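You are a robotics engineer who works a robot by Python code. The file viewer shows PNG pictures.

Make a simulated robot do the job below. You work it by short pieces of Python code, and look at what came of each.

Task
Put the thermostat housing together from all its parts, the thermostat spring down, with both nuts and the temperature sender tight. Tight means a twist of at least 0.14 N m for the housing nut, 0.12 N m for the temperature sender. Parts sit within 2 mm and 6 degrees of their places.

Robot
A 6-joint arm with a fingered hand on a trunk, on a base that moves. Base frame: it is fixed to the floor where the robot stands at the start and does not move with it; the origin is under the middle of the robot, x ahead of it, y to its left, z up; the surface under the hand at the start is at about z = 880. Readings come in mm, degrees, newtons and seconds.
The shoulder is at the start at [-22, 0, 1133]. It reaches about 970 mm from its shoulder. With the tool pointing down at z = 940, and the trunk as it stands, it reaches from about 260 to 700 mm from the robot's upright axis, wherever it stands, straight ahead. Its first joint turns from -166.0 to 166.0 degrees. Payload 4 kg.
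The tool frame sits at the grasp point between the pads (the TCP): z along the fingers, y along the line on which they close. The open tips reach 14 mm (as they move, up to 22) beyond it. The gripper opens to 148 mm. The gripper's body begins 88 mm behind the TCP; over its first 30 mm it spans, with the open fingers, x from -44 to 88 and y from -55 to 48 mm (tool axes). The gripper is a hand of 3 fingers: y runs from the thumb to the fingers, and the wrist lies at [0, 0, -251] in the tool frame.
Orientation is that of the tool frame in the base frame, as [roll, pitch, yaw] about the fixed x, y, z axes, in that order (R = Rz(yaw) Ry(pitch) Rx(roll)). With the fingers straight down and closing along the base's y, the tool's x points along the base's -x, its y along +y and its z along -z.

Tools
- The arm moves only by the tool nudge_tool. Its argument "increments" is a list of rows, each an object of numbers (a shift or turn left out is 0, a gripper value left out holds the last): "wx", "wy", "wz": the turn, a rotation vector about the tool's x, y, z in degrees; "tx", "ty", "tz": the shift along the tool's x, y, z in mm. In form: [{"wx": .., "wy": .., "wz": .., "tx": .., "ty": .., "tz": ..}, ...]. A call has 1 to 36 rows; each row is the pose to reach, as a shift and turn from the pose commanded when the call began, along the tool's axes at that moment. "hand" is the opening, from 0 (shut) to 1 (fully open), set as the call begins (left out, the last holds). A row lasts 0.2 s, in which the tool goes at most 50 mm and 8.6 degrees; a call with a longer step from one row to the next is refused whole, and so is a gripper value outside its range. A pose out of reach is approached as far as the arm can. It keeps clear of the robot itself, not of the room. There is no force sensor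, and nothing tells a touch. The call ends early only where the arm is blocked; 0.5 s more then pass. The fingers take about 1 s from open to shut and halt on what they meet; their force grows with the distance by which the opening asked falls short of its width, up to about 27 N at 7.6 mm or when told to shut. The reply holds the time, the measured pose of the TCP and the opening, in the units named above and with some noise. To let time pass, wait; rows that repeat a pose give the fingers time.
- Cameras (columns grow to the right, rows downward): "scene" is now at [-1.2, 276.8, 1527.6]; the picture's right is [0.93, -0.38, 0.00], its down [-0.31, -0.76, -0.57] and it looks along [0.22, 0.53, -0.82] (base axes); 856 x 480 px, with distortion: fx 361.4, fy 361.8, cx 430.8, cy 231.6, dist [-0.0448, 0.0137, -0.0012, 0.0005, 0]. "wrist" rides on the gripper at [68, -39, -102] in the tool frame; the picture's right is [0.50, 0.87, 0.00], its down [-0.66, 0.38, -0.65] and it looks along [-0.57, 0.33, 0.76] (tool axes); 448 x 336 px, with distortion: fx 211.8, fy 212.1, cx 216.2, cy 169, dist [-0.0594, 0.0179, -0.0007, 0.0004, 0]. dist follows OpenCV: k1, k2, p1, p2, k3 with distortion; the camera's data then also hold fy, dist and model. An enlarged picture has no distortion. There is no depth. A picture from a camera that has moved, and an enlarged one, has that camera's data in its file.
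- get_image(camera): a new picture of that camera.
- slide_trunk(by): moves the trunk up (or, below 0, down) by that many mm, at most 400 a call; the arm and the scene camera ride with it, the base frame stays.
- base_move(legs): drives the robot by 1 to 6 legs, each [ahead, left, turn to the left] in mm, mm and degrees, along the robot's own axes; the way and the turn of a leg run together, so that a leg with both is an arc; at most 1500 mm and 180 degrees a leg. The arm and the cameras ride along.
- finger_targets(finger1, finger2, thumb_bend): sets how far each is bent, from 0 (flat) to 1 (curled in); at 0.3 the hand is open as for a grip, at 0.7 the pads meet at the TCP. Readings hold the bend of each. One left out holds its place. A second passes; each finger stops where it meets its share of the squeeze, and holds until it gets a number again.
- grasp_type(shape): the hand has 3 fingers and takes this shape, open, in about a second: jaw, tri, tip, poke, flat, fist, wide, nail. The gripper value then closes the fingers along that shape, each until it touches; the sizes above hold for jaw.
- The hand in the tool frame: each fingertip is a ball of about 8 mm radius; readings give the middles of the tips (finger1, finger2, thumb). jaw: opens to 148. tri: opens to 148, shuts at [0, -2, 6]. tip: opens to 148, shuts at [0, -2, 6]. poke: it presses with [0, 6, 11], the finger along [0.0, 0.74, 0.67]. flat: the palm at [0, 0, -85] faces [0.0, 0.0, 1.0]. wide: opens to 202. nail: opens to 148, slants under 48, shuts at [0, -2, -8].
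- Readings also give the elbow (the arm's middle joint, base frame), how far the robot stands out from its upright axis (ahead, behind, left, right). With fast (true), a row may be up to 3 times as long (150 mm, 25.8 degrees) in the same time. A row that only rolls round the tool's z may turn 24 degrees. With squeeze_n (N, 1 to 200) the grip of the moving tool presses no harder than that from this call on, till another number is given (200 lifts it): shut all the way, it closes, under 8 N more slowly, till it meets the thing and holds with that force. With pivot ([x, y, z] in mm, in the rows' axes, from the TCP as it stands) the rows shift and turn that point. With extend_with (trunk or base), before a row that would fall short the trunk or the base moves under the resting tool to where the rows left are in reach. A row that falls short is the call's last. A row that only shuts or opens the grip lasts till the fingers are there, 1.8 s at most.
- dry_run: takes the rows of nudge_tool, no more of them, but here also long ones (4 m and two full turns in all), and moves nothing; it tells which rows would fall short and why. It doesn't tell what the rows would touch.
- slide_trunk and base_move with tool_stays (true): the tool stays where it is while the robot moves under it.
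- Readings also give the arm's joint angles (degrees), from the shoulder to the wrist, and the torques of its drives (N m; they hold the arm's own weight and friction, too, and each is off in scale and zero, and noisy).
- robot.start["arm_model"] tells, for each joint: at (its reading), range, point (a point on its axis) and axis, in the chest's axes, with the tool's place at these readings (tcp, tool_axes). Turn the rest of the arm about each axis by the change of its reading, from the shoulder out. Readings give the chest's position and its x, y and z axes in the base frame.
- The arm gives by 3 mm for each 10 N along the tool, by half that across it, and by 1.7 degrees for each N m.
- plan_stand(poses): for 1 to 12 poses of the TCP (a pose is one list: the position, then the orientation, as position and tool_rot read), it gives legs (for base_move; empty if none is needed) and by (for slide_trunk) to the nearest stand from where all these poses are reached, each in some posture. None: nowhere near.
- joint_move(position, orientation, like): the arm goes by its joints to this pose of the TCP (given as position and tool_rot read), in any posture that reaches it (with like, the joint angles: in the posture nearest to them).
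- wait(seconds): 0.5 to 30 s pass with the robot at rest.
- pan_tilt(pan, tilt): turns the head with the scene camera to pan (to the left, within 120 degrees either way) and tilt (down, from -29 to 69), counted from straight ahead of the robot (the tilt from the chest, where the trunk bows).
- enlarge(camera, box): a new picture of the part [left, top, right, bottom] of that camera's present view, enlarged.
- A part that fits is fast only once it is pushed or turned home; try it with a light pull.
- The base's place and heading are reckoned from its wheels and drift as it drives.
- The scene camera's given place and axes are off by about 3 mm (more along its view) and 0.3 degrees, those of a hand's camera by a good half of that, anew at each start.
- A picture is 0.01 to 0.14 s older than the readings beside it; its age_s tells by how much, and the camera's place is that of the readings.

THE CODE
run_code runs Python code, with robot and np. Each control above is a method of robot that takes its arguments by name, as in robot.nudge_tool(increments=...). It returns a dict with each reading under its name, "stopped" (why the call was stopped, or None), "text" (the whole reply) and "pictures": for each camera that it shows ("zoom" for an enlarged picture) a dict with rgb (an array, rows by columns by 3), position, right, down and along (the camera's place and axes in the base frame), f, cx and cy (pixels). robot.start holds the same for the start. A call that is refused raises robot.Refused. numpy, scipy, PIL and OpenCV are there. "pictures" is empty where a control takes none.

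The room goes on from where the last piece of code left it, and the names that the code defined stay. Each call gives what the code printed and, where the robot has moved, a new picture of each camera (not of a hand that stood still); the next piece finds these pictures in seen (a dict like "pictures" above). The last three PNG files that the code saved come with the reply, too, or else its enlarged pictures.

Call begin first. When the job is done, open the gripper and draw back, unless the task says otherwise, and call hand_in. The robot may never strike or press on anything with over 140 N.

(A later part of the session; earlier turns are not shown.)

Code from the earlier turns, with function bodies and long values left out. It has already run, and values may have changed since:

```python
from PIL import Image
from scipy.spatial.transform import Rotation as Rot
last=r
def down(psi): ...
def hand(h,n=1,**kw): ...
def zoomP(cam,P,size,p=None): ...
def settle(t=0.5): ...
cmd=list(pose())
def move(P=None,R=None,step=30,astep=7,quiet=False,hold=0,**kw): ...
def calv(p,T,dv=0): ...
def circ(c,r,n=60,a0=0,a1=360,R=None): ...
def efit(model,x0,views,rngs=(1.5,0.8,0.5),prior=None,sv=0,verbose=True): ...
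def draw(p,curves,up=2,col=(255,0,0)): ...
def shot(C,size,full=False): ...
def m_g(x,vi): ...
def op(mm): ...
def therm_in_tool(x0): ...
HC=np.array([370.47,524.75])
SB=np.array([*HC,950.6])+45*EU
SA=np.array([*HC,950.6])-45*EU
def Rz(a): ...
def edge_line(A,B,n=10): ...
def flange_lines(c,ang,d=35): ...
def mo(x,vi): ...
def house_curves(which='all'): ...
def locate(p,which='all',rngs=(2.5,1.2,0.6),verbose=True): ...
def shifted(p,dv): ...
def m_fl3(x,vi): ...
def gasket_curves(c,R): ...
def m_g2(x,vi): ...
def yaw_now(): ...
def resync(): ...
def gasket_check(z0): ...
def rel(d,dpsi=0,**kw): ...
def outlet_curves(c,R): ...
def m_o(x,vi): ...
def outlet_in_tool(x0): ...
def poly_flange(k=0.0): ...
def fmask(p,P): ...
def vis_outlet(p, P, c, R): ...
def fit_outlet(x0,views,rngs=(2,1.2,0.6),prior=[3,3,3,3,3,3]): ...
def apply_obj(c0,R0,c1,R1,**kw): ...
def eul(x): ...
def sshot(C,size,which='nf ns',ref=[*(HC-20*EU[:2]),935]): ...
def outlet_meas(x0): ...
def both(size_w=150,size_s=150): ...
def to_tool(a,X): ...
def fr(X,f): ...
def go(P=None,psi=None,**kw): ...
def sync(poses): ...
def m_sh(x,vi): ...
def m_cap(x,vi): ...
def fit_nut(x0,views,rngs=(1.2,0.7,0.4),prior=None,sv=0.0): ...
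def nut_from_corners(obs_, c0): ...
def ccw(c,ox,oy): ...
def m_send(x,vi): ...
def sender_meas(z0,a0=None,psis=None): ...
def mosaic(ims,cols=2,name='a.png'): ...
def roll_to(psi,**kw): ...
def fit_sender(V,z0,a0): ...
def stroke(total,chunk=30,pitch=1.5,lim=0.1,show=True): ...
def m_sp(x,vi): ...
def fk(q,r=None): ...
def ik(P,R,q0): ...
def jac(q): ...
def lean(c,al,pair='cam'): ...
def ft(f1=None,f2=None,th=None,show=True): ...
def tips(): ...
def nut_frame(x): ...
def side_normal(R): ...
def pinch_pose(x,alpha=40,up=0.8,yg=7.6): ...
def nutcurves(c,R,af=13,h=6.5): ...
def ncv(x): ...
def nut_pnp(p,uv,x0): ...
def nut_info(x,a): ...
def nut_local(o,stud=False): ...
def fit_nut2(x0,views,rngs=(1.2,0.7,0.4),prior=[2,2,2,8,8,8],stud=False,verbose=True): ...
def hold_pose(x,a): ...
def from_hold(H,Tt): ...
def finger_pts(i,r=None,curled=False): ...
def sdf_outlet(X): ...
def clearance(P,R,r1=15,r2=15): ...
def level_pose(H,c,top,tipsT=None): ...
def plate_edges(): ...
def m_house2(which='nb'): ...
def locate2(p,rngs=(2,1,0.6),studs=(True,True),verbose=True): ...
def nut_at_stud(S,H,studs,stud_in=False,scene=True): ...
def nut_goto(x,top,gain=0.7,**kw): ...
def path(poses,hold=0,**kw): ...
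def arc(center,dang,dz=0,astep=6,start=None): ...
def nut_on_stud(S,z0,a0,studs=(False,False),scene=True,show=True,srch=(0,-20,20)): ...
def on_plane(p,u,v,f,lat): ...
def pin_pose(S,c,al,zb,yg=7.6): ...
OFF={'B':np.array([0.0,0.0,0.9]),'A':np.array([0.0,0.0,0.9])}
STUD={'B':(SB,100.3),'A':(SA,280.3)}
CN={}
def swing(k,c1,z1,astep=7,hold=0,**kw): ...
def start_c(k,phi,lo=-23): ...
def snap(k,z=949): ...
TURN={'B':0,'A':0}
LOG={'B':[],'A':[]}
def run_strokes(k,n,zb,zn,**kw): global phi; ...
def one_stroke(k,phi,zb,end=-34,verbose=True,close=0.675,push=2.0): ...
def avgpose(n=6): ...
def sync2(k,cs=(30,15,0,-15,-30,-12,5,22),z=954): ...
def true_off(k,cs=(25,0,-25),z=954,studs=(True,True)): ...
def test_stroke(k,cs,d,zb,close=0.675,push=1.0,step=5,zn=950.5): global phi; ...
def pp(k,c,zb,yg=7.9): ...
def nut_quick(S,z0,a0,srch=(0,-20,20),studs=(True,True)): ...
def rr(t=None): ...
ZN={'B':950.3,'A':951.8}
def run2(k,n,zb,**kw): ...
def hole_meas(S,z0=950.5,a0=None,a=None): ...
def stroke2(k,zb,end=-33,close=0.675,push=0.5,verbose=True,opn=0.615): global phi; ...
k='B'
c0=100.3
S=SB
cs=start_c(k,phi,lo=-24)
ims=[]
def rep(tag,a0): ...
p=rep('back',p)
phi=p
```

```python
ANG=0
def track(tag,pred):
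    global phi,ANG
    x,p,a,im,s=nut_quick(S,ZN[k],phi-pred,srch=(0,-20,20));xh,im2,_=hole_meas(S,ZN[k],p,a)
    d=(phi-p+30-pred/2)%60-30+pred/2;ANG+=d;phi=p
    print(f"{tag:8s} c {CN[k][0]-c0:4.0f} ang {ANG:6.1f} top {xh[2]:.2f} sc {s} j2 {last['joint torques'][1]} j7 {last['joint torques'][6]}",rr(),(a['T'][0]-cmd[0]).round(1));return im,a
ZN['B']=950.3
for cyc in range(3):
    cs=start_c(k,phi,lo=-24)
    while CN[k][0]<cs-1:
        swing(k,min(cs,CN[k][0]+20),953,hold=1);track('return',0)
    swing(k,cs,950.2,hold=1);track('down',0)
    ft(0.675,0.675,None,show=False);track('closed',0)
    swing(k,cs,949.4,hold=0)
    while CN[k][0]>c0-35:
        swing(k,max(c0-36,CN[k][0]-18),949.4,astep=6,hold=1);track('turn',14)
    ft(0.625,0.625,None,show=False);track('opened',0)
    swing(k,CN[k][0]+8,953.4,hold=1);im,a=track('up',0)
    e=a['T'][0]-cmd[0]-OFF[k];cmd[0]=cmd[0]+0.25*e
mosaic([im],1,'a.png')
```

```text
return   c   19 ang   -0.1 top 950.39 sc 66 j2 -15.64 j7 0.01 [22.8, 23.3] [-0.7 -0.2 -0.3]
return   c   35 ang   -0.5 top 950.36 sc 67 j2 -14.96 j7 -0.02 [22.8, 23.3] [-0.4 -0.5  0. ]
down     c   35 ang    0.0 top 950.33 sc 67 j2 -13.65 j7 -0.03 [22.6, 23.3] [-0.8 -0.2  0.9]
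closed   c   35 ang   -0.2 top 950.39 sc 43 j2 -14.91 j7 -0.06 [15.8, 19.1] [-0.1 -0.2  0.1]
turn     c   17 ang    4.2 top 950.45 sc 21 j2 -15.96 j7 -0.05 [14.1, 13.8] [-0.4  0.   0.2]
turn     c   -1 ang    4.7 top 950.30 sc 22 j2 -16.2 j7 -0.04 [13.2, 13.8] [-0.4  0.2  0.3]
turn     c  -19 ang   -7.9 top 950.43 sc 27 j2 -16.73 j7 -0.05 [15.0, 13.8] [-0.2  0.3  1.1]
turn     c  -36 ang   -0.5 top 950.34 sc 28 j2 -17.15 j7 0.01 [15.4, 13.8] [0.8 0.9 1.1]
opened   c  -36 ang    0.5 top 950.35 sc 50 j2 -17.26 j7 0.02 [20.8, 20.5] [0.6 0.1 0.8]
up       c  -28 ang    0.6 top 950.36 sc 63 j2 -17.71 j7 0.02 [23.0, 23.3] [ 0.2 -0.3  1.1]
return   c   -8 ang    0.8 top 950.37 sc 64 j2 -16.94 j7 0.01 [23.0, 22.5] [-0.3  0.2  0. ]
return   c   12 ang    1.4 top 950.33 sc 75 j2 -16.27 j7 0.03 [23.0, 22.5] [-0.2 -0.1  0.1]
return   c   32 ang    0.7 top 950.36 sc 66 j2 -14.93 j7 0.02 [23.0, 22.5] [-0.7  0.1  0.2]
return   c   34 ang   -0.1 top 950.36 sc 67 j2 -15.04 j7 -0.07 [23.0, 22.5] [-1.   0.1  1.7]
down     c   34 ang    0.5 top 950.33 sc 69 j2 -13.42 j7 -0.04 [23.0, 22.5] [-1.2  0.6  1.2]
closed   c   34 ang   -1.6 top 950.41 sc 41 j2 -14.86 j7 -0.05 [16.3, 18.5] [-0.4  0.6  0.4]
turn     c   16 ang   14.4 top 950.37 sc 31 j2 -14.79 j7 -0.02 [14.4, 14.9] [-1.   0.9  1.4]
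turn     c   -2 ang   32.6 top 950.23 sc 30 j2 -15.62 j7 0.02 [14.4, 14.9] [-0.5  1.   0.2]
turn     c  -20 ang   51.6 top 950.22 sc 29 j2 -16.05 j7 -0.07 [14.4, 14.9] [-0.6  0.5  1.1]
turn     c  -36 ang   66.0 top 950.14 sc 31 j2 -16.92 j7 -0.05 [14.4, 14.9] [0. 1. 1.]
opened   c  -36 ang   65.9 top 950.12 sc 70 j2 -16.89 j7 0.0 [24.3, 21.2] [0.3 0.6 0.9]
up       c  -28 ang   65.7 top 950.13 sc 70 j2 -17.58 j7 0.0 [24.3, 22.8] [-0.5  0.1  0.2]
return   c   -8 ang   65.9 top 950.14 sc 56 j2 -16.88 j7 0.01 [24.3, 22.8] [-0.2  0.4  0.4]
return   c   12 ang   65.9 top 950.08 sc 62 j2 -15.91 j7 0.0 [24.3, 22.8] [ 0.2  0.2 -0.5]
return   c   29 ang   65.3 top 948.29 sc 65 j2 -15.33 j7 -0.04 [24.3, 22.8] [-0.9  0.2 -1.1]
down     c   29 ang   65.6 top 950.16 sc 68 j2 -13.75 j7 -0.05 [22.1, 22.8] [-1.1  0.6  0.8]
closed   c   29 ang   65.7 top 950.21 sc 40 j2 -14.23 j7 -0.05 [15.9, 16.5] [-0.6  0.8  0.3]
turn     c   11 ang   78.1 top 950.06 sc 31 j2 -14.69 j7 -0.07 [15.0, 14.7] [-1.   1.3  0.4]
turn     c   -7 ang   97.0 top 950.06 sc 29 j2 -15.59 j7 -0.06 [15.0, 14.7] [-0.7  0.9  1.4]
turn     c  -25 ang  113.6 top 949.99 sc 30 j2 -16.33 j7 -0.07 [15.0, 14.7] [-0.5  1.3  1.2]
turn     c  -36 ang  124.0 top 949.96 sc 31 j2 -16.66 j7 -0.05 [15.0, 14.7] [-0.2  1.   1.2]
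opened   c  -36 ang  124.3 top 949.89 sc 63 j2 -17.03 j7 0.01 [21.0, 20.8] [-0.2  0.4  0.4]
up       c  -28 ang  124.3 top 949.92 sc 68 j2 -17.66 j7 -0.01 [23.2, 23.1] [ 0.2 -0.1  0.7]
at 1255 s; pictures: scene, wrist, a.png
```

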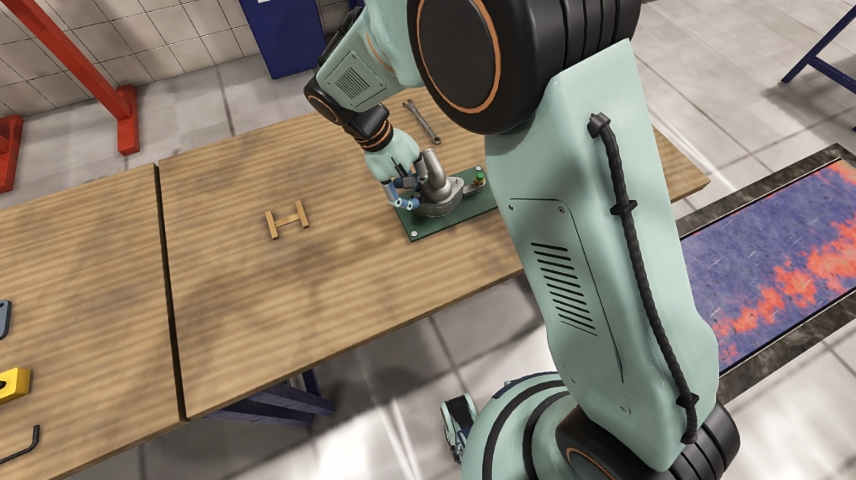

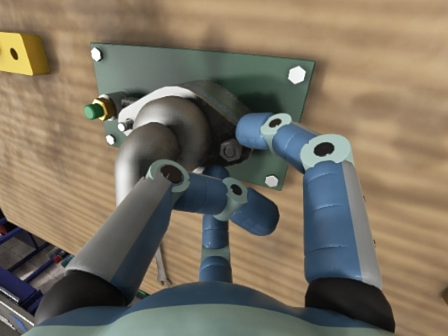

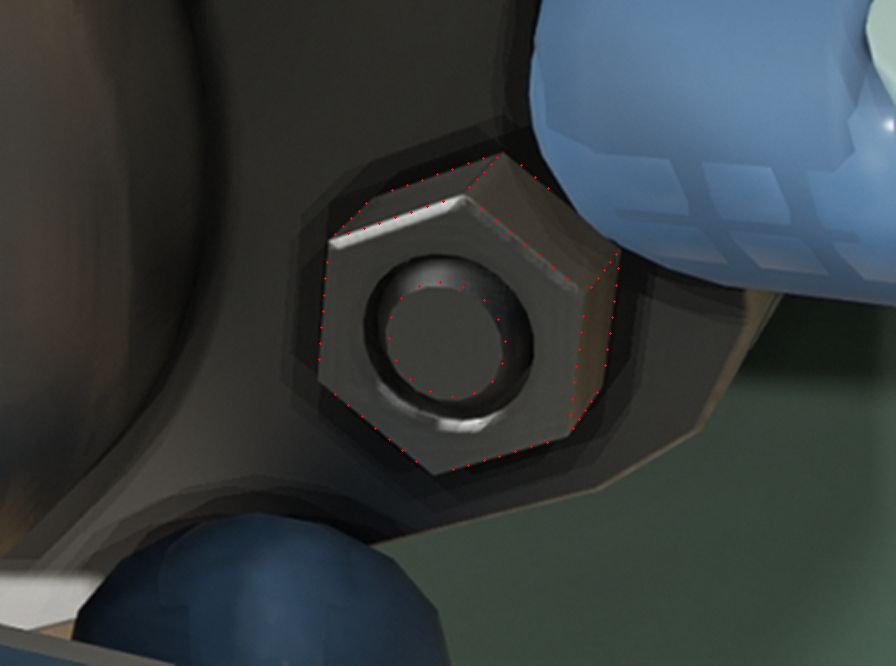

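```python
cs=start_c(k,phi,lo=-30);print(cs-c0,phi)
swing(k,cs,953);swing(k,cs,949.6,hold=1)
ft(0.645,0.60,None)
P0=cmd[0].copy();ex=cmd[1].apply([1,0,0]);ims=[];TQ=[]
for dx in np.arange(0,6.1,0.75):
    r=move(P0-dx*ex,None,quiet=True,hold=1);TQ.append(r['joint torques'])
    a=shot([*S[:2],949],30);ims.append(a['rgb'])
    print(dx,r['joint torques'],np.array(r['fingertips'])[0],round(float((a['T'][0]-P0)@ex),2))
    if len(TQ)>2 and np.abs(np.array(TQ[-1])-TQ[1])[[4,5]].max()>2.0: break
move(P0,None,quiet=True,hold=1);ft(0.625,0.625,None);swing(k,cs,953.5)
mosaic(ims,5,'a.png')
```

```text
-29.357224571333774 40.94277542866623
t 1258.2 bend [0.63, 0.6, 1.0] [[20.0, 0.4, 6.1], [27.1, 0.1, 6.3], [-28.6, -0.0, -37.9]] 36.4
0.0 [0.43, -16.54, -0.03, -3.23, -0.23, 0.69, -0.04] [17.1 10.3  6.1] 0.1
0.75 [0.38, -16.78, 0.02, -3.22, -0.23, 0.71, -0.02] [17.1 10.3  6.1] -0.16
1.5 [0.87, -16.61, 0.08, -3.39, -0.52, 0.58, -0.06] [18.2  9.9  5.6] -0.33
2.25 [0.54, -17.19, -0.1, -4.0, -0.56, 0.49, -0.02] [17.8 10.3  6.6] -1.34
3.0 [1.13, -17.18, -0.11, -3.95, -0.72, 0.43, -0.03] [17.8 10.3  6.6] -1.97
3.75 [0.88, -17.74, 0.05, -4.5, -0.87, 0.28, -0.04] [19.  10.3  7.4] -3.06
4.5 [1.06, -17.5, -0.09, -4.85, -1.11, 0.04, 0.04] [19.  10.3  7.4] -3.8
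5.25 [1.14, -18.04, 0.13, -5.32, -1.13, 0.04, 0.01] [20.1 11.1  6.7] -4.25
6.0 [1.42, -17.34, -0.03, -4.65, -1.1, 0.05, 0.04] [21.  12.   7.8] -4.77
t 1268.0 bend [0.62, 0.63, 1.0] [[22.8, -0.3, 5.6], [20.3, 0.5, 4.9], [-29.3, 0.1, -37.9]] 36.2
at 1269 s; pictures: scene, wrist, a.png
```

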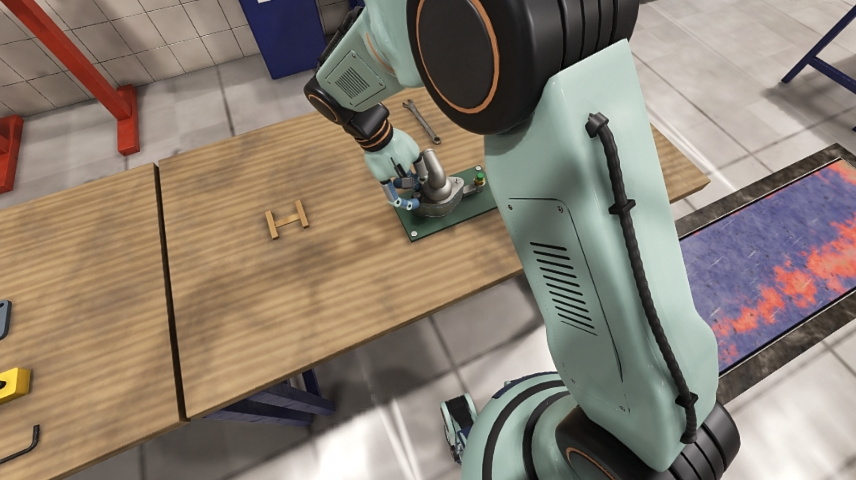

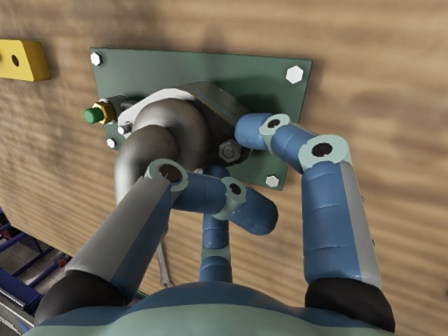

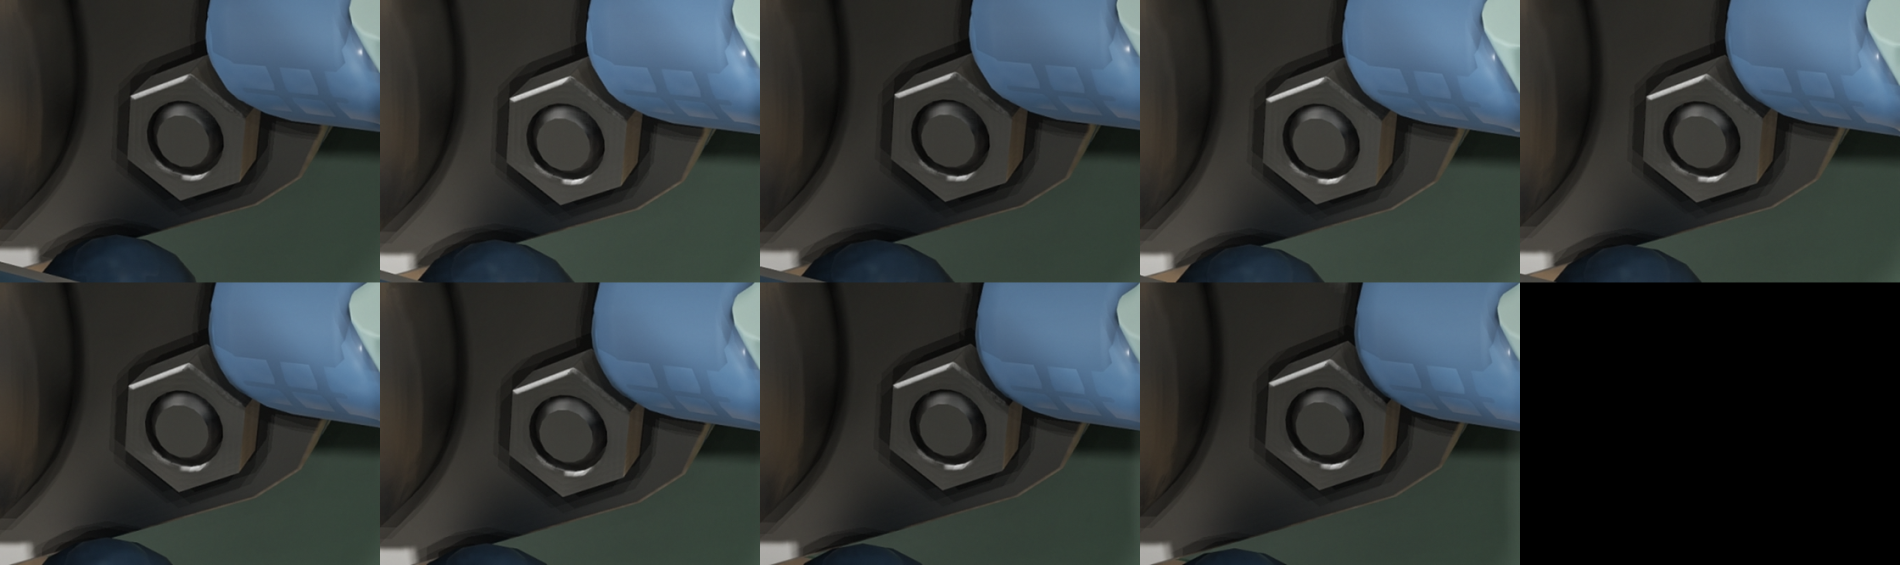

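```python
swing(k,cs,949.6,hold=1)
def tp(): 
    t=np.array(last['fingertips']);return [fr(t[j],j)[[0,2]].round(1).tolist() for j in (0,1)]
ims=[]
ft(0.675,0.675,None,show=False);print(tp(),last['bend'],last['joint torques'])
for i in range(5):
    settle(0.6);print(tp(),last['bend'],last['joint torques'])
ims.append(shot([*S[:2],949],30)['rgb'])
P0=cmd[0].copy();ex=cmd[1].apply([1,0,0])
for dx in (0.75,1.5,2.25,1.0,0,-0.75,-1.5,-2.25,-1,0):
    r=move(P0+dx*ex,None,quiet=True,hold=1);print(dx,tp(),r['joint torques'])
    if abs(dx)>2 or dx==0: ims.append(shot([*S[:2],949],30)['rgb'])
mosaic(ims,5,'a.png')
```

```text
[[19.1, 7.8], [14.2, 5.1]] [0.64, 0.66, 1.0] [-0.06, -17.88, -0.08, -4.93, -0.44, 0.37, -0.05]
[[17.5, 7.0], [14.6, 6.3]] [0.64, 0.67, 1.0] [0.62, -17.22, -0.09, -4.07, -0.64, 0.3, -0.05]
[[17.5, 7.0], [14.6, 6.3]] [0.64, 0.66, 1.0] [0.86, -17.15, 0.0, -4.28, -0.71, 0.24, -0.01]
[[17.5, 7.0], [14.6, 6.3]] [0.64, 0.67, 1.0] [0.76, -17.11, -0.13, -4.36, -0.71, 0.23, 0.01]
[[17.5, 7.0], [14.0, 5.6]] [0.64, 0.67, 1.0] [0.79, -17.17, -0.06, -4.07, -0.71, 0.22, -0.01]
[[17.5, 7.0], [14.0, 5.6]] [0.64, 0.67, 0.99] [0.73, -17.09, -0.08, -4.24, -0.73, 0.22, 0.0]
0.75 [[17.5, 7.0], [15.0, 5.5]] [0.98, -17.04, 0.03, -4.13, -0.66, 0.37, 0.01]
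1.5 [[16.2, 7.2], [15.0, 5.5]] [0.61, -16.67, -0.1, -3.5, -0.4, 0.49, -0.02]
2.25 [[13.3, 4.7], [15.0, 5.5]] [0.69, -15.6, -0.1, -2.23, -0.17, 0.76, -0.05]
1.0 [[15.4, 4.7], [15.0, 5.5]] [0.1, -17.36, -0.07, -4.04, -0.38, 0.49, 0.03]
0 [[14.9, 5.6], [15.0, 5.5]] [0.88, -16.4, 0.06, -3.54, -0.62, 0.42, -0.02]
-0.75 [[14.9, 5.6], [15.0, 5.5]] [0.93, -16.71, 0.08, -3.77, -0.67, 0.29, -0.01]
-1.5 [[14.9, 5.6], [13.7, 5.8]] [1.59, -16.38, 0.0, -3.92, -0.93, 0.07, -0.02]
-2.25 [[14.7, 5.8], [13.7, 5.8]] [1.2, -16.78, -0.1, -4.69, -1.0, -0.12, 0.05]
-1 [[14.5, 5.5], [14.8, 5.8]] [1.16, -16.27, 0.03, -3.71, -0.8, 0.14, 0.01]
0 [[14.5, 5.5], [14.8, 5.8]] [0.97, -16.22, 0.08, -3.75, -0.66, 0.25, -0.02]
at 1284 s; pictures: scene, wrist, a.png
```

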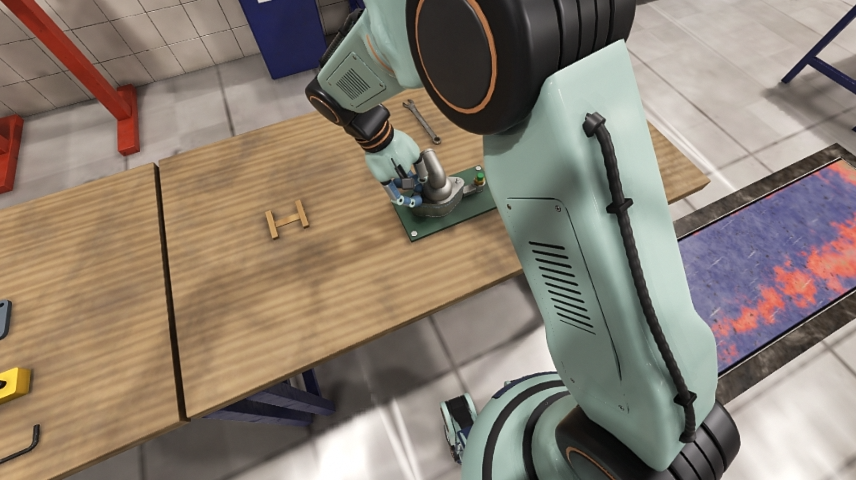

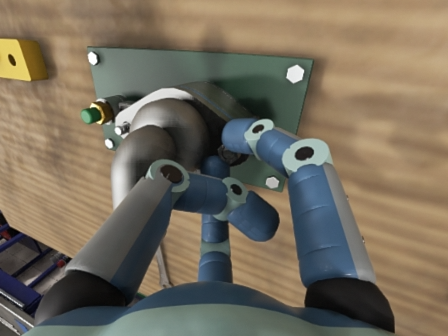

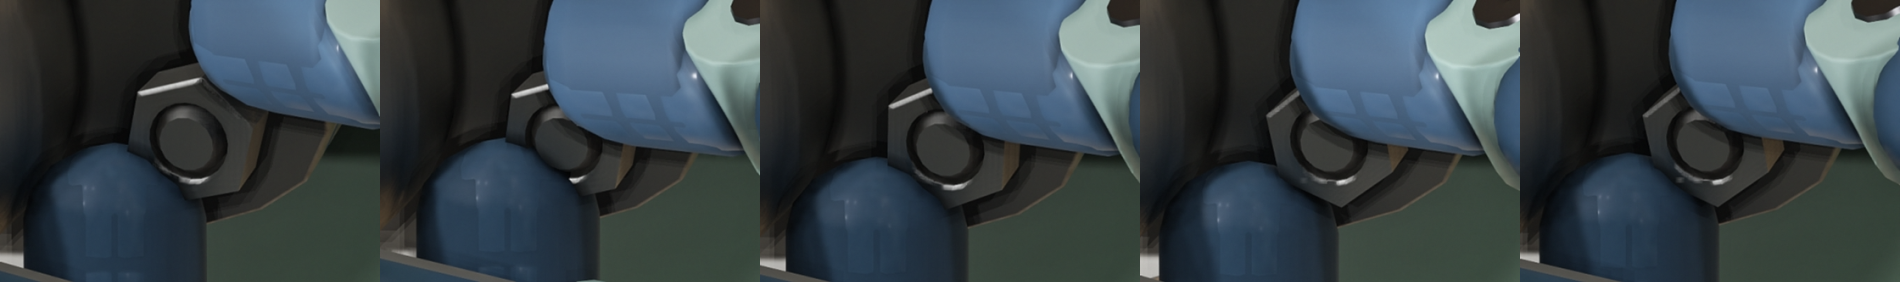

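```python
ims=[]
swing(k,cs,950.2,hold=1)
move(None,None,squeeze_n=27,quiet=True)
for b in (0.685,0.70,0.72):
    ft(b,b,None,show=False);settle(0.6);print(b,tp(),last['bend'],last['joint torques'],last['opening'])
    ims.append(shot([*S[:2],949],30)['rgb'])
    if b==0.70 or b==0.72:
        P0=cmd[0].copy();ex=cmd[1].apply([1,0,0])
        for dx in (0.8,1.6,0,-0.8,-1.6,0):
            r=move(P0+dx*ex,None,quiet=True,hold=1);print('   ',dx,tp(),r['joint torques'])
mosaic(ims,3,'a.png')
```

```text
0.685 [[13.3, 5.6], [12.8, 5.3]] [0.67, 0.67, 1.0] [1.01, -16.17, -0.11, -2.96, -0.61, 0.62, 0.02] 37.6
0.7 [[17.0, 8.5], [13.5, 8.9]] [0.64, 0.66, 1.0] [2.72, -12.38, -0.03, -0.86, -0.73, 0.3, 0.05] 37.4
    0.8 [[7.3, 5.7], [7.7, 6.2]] [-2.11, -15.54, -0.03, -4.12, 0.79, -1.12, -0.03]
    1.6 [[9.7, 5.6], [4.4, 3.7]] [1.11, -12.03, -0.09, -0.57, -0.07, 0.16, -0.02]
    0 [[8.7, 5.3], [5.2, 3.9]] [0.63, -11.76, -0.08, -2.7, -0.15, -1.73, -0.01]
    -0.8 [[7.4, 5.0], [7.4, 4.1]] [1.45, -11.97, -0.1, -4.74, -0.86, -2.45, 0.03]
    -1.6 [[8.5, 4.9], [7.4, 4.1]] [2.25, -12.42, -0.01, -4.66, -1.23, -2.46, 0.02]
    0 [[8.5, 4.9], [7.4, 4.1]] [1.18, -11.91, -0.23, -3.23, -0.72, -2.4, 0.09]
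0.72 [[4.1, 4.1], [5.8, 3.3]] [0.72, 0.71, 1.0] [-1.37, -14.67, 0.1, -4.97, 0.15, -1.71, -0.01] 36.5
    0.8 [[4.1, 4.1], [6.2, 3.4]] [-0.62, -14.29, -0.18, -4.75, -0.03, -1.76, 0.01]
    1.6 [[4.0, 4.2], [6.2, 3.4]] [-1.32, -14.59, -0.03, -4.2, 0.37, -1.37, 0.0]
    0 [[6.5, 6.5], [4.5, 3.2]] [-0.93, -15.7, -0.12, -5.14, 0.04, -1.57, 0.01]
    -0.8 [[8.6, 6.1], [4.4, 3.7]] [-1.17, -15.34, -0.08, -6.29, -0.19, -2.41, 0.06]
    -1.6 [[8.6, 6.1], [4.4, 3.7]] [-0.79, -15.11, 0.07, -6.56, -0.17, -2.54, 0.05]
    0 [[7.7, 6.0], [3.9, 2.4]] [-1.26, -15.04, -0.2, -5.83, 0.11, -2.23, 0.08]
at 1301 s; pictures: scene, wrist, a.png
```

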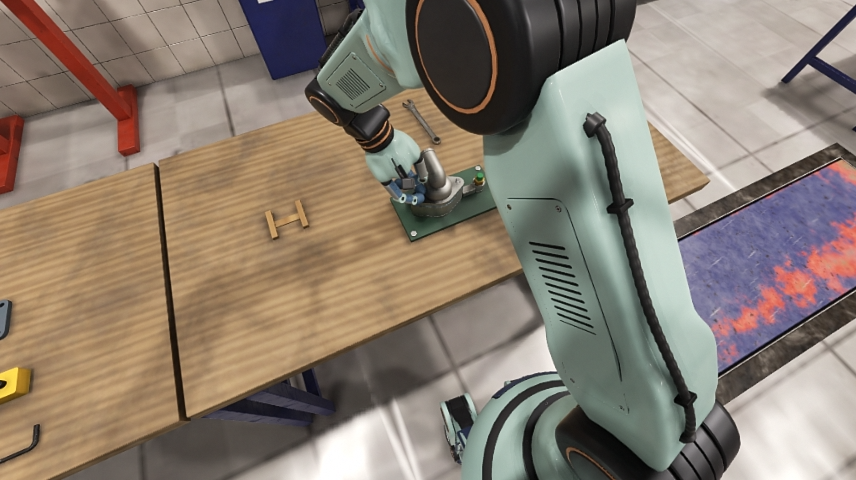

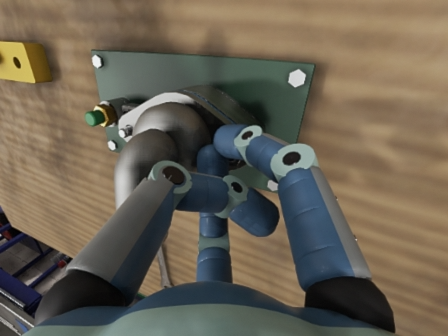

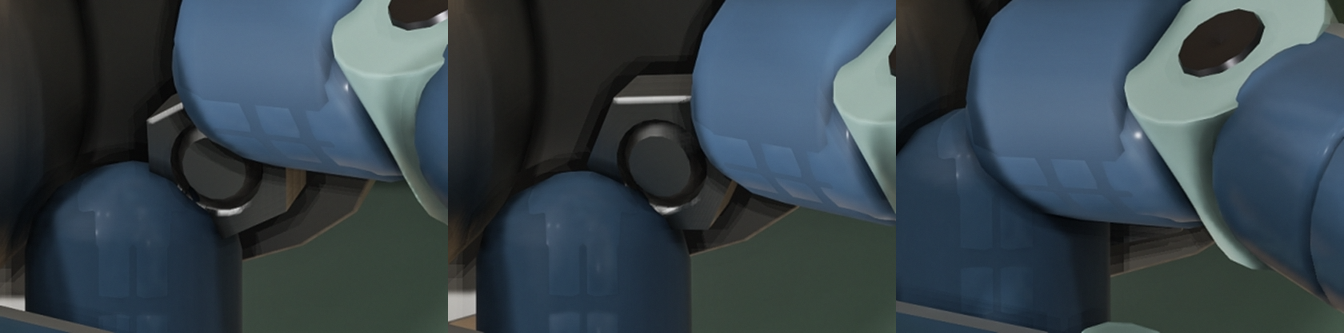

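```python
move(None,None,squeeze_n=6,quiet=True)
for b in (0.69,0.66,0.625):
    ft(b,b,None,show=False);print(b,tp(),last['joint torques'])
swing(k,cs+4,955,hold=2)
x,p,a,im,s=nut_quick(S,949.9,phi,srch=(0,-20,20));xh,im2,_=hole_meas(S,x[2],p,a);print(x,xh,p,s,a['T'][0]-cmd[0]);phi=p
b=sshot([*HC,945],130,which='nf nb ns')
mosaic([im2,draw(a,[]),draw(b,[],1)],2,'a.png')
```

```text
0.69 [[9.8, 7.4], [9.3, 6.7]] [0.37, -17.07, -0.07, -4.65, -0.53, -0.07, 0.05]
0.66 [[15.6, 6.4], [15.9, 5.8]] [0.9, -16.49, 0.02, -3.72, -0.66, 0.27, -0.04]
0.625 [[23.1, 6.2], [22.8, 5.2]] [-0.26, -15.85, 0.03, -2.93, 0.01, 0.52, -0.02]
[362.32 569.15 950.61  -0.    -0.26  13.86] [362.41 569.02 949.83  -0.01  -0.05  13.86] 13.858382007182769 55 [0.51 0.99 0.7 ]
at 1308 s; pictures: scene, wrist, a.png
```

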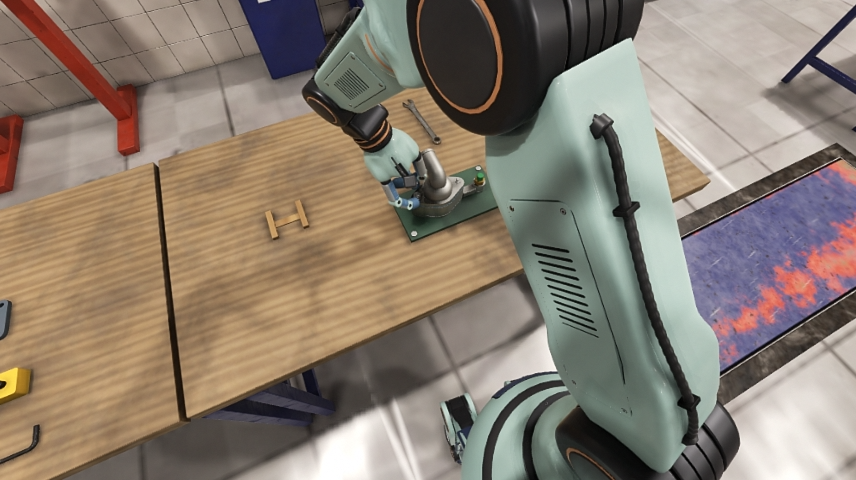

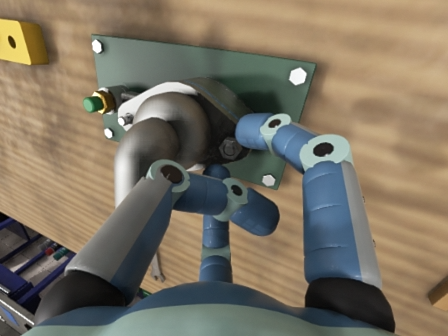

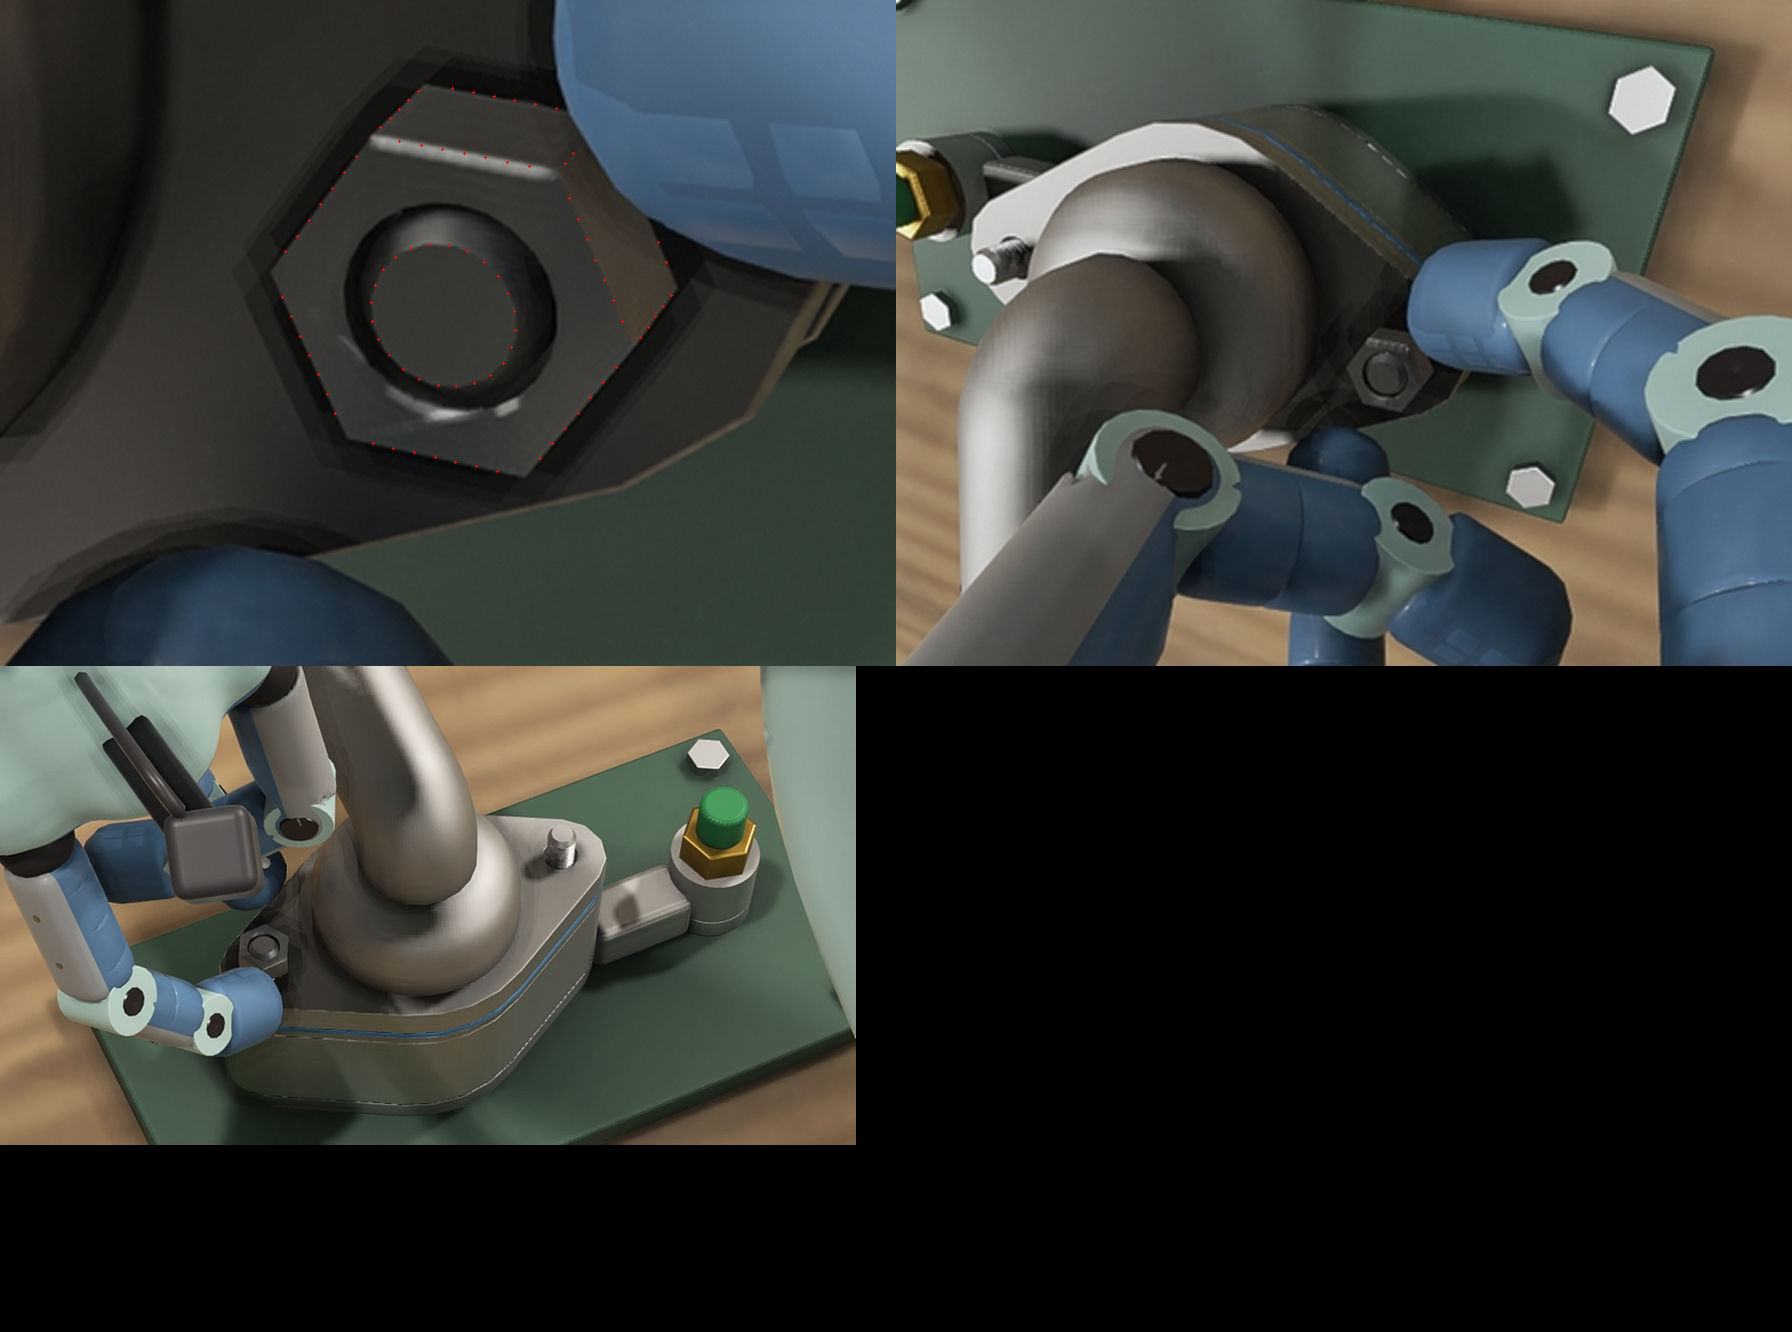

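```python
def clear3(P,R,r=15):
    out=[]
    for Pt,Rd in (finger_pts(0,r),finger_pts(1,r),finger_pts(2,r),(np.array([[68,-39,-102],[0,0,-115]]),np.array([22,50]))):
        X=P+R.apply(Pt);out.append((sdf_outlet(X)-Rd).min())
    return np.round(out,1)
for nm,S_,c0_ in (('B',SB,100.3),('A',SA,280.3)):
    for al in (0,6,12):
        print(nm,'lean',al)
        for dpsi in (-30,-20,-10,0,10,20,30):
            # thumb outward
            R=Rot.from_rotvec(Rz(c0_+90).apply([1,0,0])*al,degrees=True)*down(c0_+270+dpsi)
            P=np.array([*S_[:2],949])-R.apply([0,0,6])
            print('   ',dpsi,clear3(P,R,14),clear3(P,R,19),clear3(P,R,9))
```

```text
B lean 0
    -30 [-11.    9.9  20.4  24.9] [-11.   11.6  25.   24.9] [-11.    8.7  15.8  24.9]
    -20 [-11.    7.5  21.2  24.9] [-11.    8.5  26.   24.9] [-11.    7.1  16.3  24.9]
    -10 [-11.    5.1  21.6  24.9] [-11.    5.2  26.6  24.9] [-9.7  5.1 16.7 24.9]
    0 [-5.5  2.  21.8 24.9] [-7.1  1.8 26.8 24.9] [-3.9  2.4 16.8 24.9]
    10 [ 1.5 -1.7 21.6 24.9] [ 0.4 -2.3 26.6 24.9] [ 2.6 -0.7 16.7 24.9]
    20 [ 7.5 -5.4 21.2 24.9] [ 8.5 -6.7 26.  24.9] [ 7.1 -3.9 16.3 24.9]
    30 [ 9.9 -8.8 20.4 24.9] [ 11.6 -10.8  25.   24.9] [ 8.7 -6.7 15.8 24.9]
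B lean 6
    -30 [-11.    9.9  20.3  31.1] [-11.   11.6  24.9  31.1] [-11.    8.7  15.7  31.1]
    -20 [-10.6   7.6  21.1  31.1] [-11.    8.5  25.9  31.1] [-8.6  7.1 16.3 31.1]
    -10 [-6.   5.1 21.6 31.1] [-7.8  5.3 26.5 31.1] [-4.1  5.5 16.6 31.1]
    0 [-0.1  2.5 21.7 31.1] [-1.6  2.  26.7 31.1] [ 1.4  3.2 16.8 31.1]
    10 [ 5.1 -0.7 21.6 31.1] [ 5.3 -1.7 26.5 31.1] [ 5.5  0.5 16.6 31.1]
    20 [ 7.6 -4.  21.1 31.1] [ 8.5 -5.6 25.9 31.1] [ 7.1 -2.3 16.3 31.1]
    30 [ 9.9 -7.  20.3 31.1] [11.6 -9.1 24.9 31.1] [ 8.7 -4.7 15.7 31.1]
B lean 12
    -30 [-9.   9.9 20.1 37.5] [-9.5 11.6 24.6 37.5] [-6.2  8.7 15.6 37.5]
    -20 [-5.2  7.6 20.9 37.5] [-7.7  8.6 25.6 37.5] [-2.7  7.2 16.2 37.5]
    -10 [-0.3  5.2 21.3 37.5] [-2.5  5.4 26.2 37.5] [ 1.5  5.6 16.5 37.5]
    0 [ 2.8  2.8 21.5 37.5] [ 2.1  2.1 26.4 37.5] [ 3.8  3.8 16.6 37.5]
    10 [ 5.2  0.1 21.3 37.5] [ 5.4 -1.2 26.2 37.5] [ 5.6  1.5 16.5 37.5]
    20 [ 7.6 -2.8 20.9 37.5] [ 8.6 -4.6 25.6 37.5] [ 7.2 -0.9 16.2 37.5]
    30 [ 9.9 -5.4 20.1 37.5] [11.6 -7.7 24.6 37.5] [ 8.7 -3.  15.6 37.5]
A lean 0
    -30 [-8.8  9.9 20.4 24.9] [-10.8  11.6  22.9  24.9] [-6.7  8.7 15.8 24.9]
    -20 [-5.4  7.5 21.2 24.9] [-6.7  8.5 20.5 24.9] [-3.9  7.1 16.3 24.9]
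    -10 [-1.7  1.5 21.6 24.9] [-2.3  0.4 18.9 24.9] [-0.7  2.6 16.7 24.9]
    0 [ 2.  -5.5 21.5 24.9] [ 1.8 -7.1 18.4 24.9] [ 2.4 -3.9 16.8 24.9]
    10 [  5.1 -11.   21.6  24.9] [  5.2 -11.   18.9  24.9] [ 5.1 -9.7 16.7 24.9]
    20 [  7.5 -11.   21.2  24.9] [  8.5 -11.   20.5  24.9] [  7.1 -11.   16.3  24.9]
    30 [  9.9 -11.   20.4  24.9] [ 11.6 -11.   22.9  24.9] [  8.7 -11.   15.8  24.9]
A lean 6
    -30 [-7.   9.9 20.3 31.1] [-9.1 11.6 21.1 31.1] [-4.7  8.7 15.7 31.1]
    -20 [-4.   7.6 20.3 31.1] [-5.6  8.5 18.2 31.1] [-2.3  7.1 16.3 31.1]
    -10 [-0.7  5.1 18.6 31.1] [-1.7  5.3 16.3 31.1] [ 0.5  5.5 16.6 31.1]
    0 [ 2.5 -0.1 18.  31.1] [ 2.  -1.6 15.7 31.1] [ 3.2  1.4 16.8 31.1]
    10 [ 5.1 -6.  18.6 31.1] [ 5.3 -7.8 16.3 31.1] [ 5.5 -4.1 16.6 31.1]
    20 [  7.6 -10.6  20.4  31.1] [  8.5 -11.   18.2  31.1] [ 7.1 -8.6 16.3 31.1]
    30 [  9.9 -11.   20.3  31.1] [ 11.6 -11.   21.1  31.1] [  8.7 -11.   15.7  31.1]
A lean 12
    -30 [-5.4  9.9 20.1 37.5] [-7.7 11.6 18.7 37.5] [-3.   8.7 15.6 37.5]
    -20 [-2.8  7.6 17.  37.5] [-4.6  8.6 15.  37.5] [-0.9  7.2 16.2 37.5]
    -10 [ 0.1  5.2 15.1 37.5] [-1.2  5.4 12.7 37.5] [ 1.5  5.6 16.5 37.5]
    0 [ 2.8  2.8 14.4 37.5] [ 2.1  2.1 12.  37.5] [ 3.8  3.8 16.6 37.5]
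    10 [ 5.2 -0.3 15.1 37.5] [ 5.4 -2.5 12.7 37.5] [ 5.6  1.5 16.5 37.5]
    20 [ 7.6 -5.2 17.1 37.5] [ 8.6 -7.7 15.  37.5] [ 7.2 -2.7 16.2 37.5]
    30 [ 9.9 -9.  20.1 37.5] [11.6 -9.5 18.7 37.5] [ 8.7 -6.2 15.6 37.5]
at 1308 s; pictures: none, as the robot has not moved
```

```python
swing('B',100.3,968)
out=np.array([np.cos(np.radians(100.3)),np.sin(np.radians(100.3)),0])
rel(out*60+[0,0,40],step=15,quiet=True)
ft(0.5,0.5,None,show=False);r=hand(op(70),6,squeeze_n=25);tips()
R1=lean(100.3,25,'cam');Pm=cmd[0].copy()
move(Pm,lean(100.3,12,'12'),quiet=True);rel([0,0,0],0,quiet=True)
move(Pm,down(190.3),quiet=True);go(Pm,70.3,astep=14,quiet=True);move(Pm,R1,quiet=True)
ft(0.5,1.0,0.5);settle(2);tips()
move(None,None,squeeze_n=6,quiet=True)
for b in (0.60,0.625,0.66,0.625):
    ft(b,None,b);settle(0.5);tips()
a=shot(cmd[0],90);Image.fromarray(draw(a,[])).save('a.png');print(last['joint angles'],last['joints allow a turn about the tool\'s z of'])
```

```text
t 1313.6 bend [0.51, 0.51, 0.51] [[43.2, 0.6, 5.5], [42.2, 0.3, 5.9], [43.1, -0.5, 5.9]] 69.4
t 1320.2 bend [0.5, 0.79, 0.5] [[44.4, 0.2, 6.6], [-3.0, 0.6, -11.2], [45.4, -0.2, 6.4]] 62.8
t 1322.2 bend [0.5, 1.0, 0.42] [[44.4, 0.2, 6.6], [-20.8, 0.2, -45.1], [33.8, -0.1, -2.1]] 53.7
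t 1323.7 bend [0.56, 1.0, 0.6] [[34.7, -0.7, 7.5], [-20.8, 0.2, -45.1], [17.3, 0.7, -5.2]] 32.0
t 1324.2 bend [0.59, 1.0, 0.6] [[28.9, 0.4, 6.1], [-20.8, 0.2, -45.1], [16.3, 0.2, -4.8]] 26.1
t 1325.2 bend [0.62, 1.0, 0.62] [[22.4, -1.0, 6.3], [-20.8, 0.2, -45.1], [13.9, -0.2, -5.3]] 18.8
t 1325.7 bend [0.62, 1.0, 0.62] [[23.5, -0.3, 5.5], [-20.8, 0.2, -45.1], [13.9, -0.2, -5.3]] 18.7
t 1327.0 bend [0.65, 1.0, 0.67] [[17.9, 0.8, 5.7], [-20.8, 0.2, -45.1], [5.3, -0.5, -4.1]] 7.9
t 1327.5 bend [0.66, 1.0, 0.67] [[16.5, 0.0, 6.2], [-20.8, 0.2, -45.1], [5.3, -0.5, -4.1]] 7.0
t 1328.7 bend [0.63, 1.0, 0.63] [[21.9, 0.7, 6.1], [-20.8, 0.2, -45.1], [15.0, -0.1, -1.8]] 17.7
t 1329.2 bend [0.62, 1.0, 0.62] [[24.0, -0.4, 6.0], [-20.8, 0.2, -45.1], [14.4, 0.6, -3.6]] 19.0
Traceback (most recent call last):
  File "code117", line 12, in <module>
    a=shot(cmd[0],90);Image.fromarray(draw(a,[])).save('a.png');print(last['joint angles'],last['joints allow a turn about the tool\'s z of'])
                                                                                           ~~~~^^^^^^^^^^^^^^^^^^^^^^^^^^^^^^^^^^^^^^^^^^^^^^
KeyError: "joints allow a turn about the tool's z of"
at 1329 s; pictures: scene, wrist, a.png
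```

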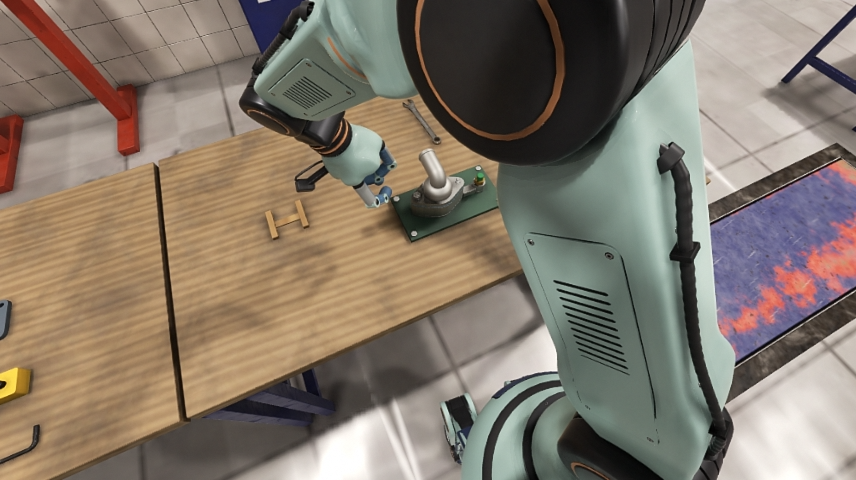

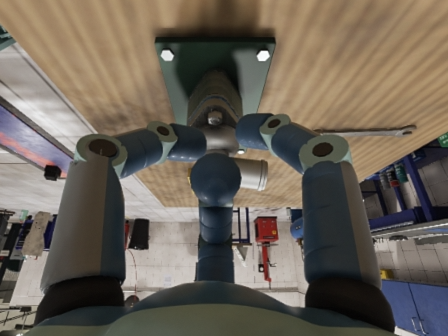

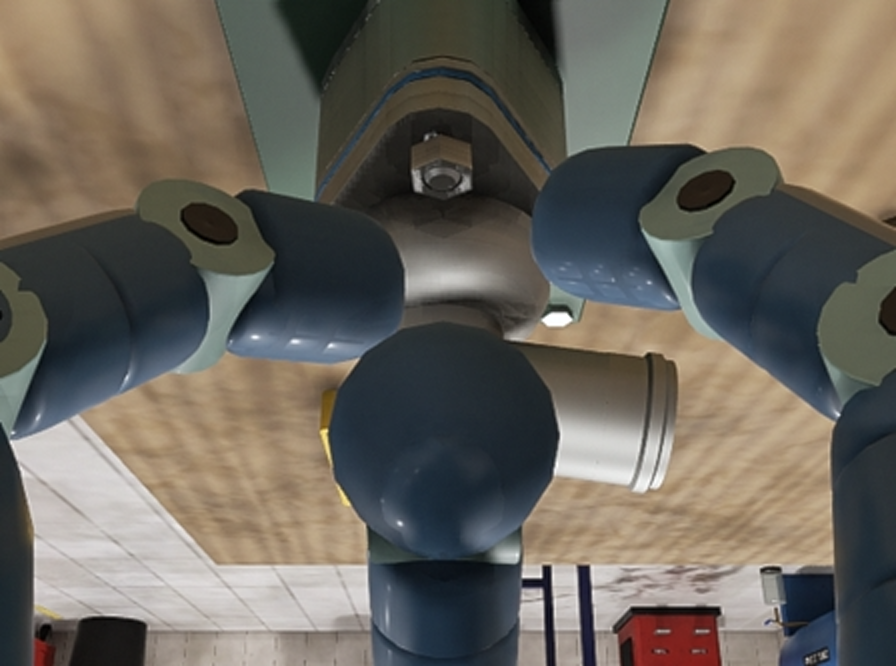

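```python
rel([0,0,25],quiet=True)
r=hand(op(70),6,squeeze_n=25);settle(1);tips()
ft(0.5,0.0,0.5);settle(1);tips()
move(None,None,squeeze_n=6,quiet=True)
for b in (0.60,0.625,0.66,0.625):
    ft(b,None,b);settle(1);tips()
a=shot(cmd[0],90);b=zoomP('scene',cmd[0]+[0,0,30],260);mosaic([draw(a,[]),draw(b,[],1)],2,'a.png');print(last['joint angles'])
```

```text
t 1332.5 bend [0.51, 0.51, 0.51] [[42.4, 0.1, 7.0], [42.6, 0.5, 5.9], [43.6, -0.4, 6.4]] 69.9
t 1333.7 bend [0.5, 0.21, 0.49] [[44.8, -0.4, 6.1], [92.8, 0.0, -4.0], [44.9, -0.2, 5.1]] 62.3
t 1334.7 bend [0.5, 0.05, 0.44] [[44.8, -0.4, 6.1], [109.7, -0.6, -11.0], [44.9, -0.2, 5.1]] 62.2
t 1336.7 bend [0.55, 0.0, 0.59] [[34.1, 0.4, 6.2], [114.5, -0.9, -12.7], [25.7, 0.7, 5.4]] 37.8
t 1337.7 bend [0.6, 0.0, 0.6] [[27.9, 0.7, 6.3], [114.5, -0.9, -12.7], [25.8, -0.4, 6.0]] 31.5
t 1338.5 bend [0.62, 0.0, 0.62] [[22.5, -0.6, 5.7], [114.5, -0.9, -12.7], [23.0, -0.3, 6.3]] 25.0
t 1339.5 bend [0.62, 0.0, 0.62] [[22.5, -0.6, 5.7], [114.5, -0.9, -12.7], [23.0, -0.3, 6.3]] 25.0
t 1340.4 bend [0.65, 0.0, 0.66] [[17.4, -0.3, 5.2], [114.5, -0.9, -12.7], [16.1, 0.0, 6.1]] 13.7
t 1341.4 bend [0.66, 0.0, 0.66] [[14.6, 0.6, 5.6], [114.5, -0.9, -12.7], [16.1, 0.0, 6.1]] 12.1
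t 1342.7 bend [0.63, 0.0, 0.62] [[22.4, 0.7, 5.6], [114.5, -0.9, -12.7], [23.0, 0.2, 6.5]] 23.1
t 1343.7 bend [0.62, 0.0, 0.62] [[23.2, -0.6, 6.6], [114.5, -0.9, -12.7], [23.0, 0.2, 6.5]] 24.2
[-33.0, 22.5, 0.0, 98.2, -29.5, 66.8, 68.0]
at 1344 s; pictures: scene, wrist, a.png
```

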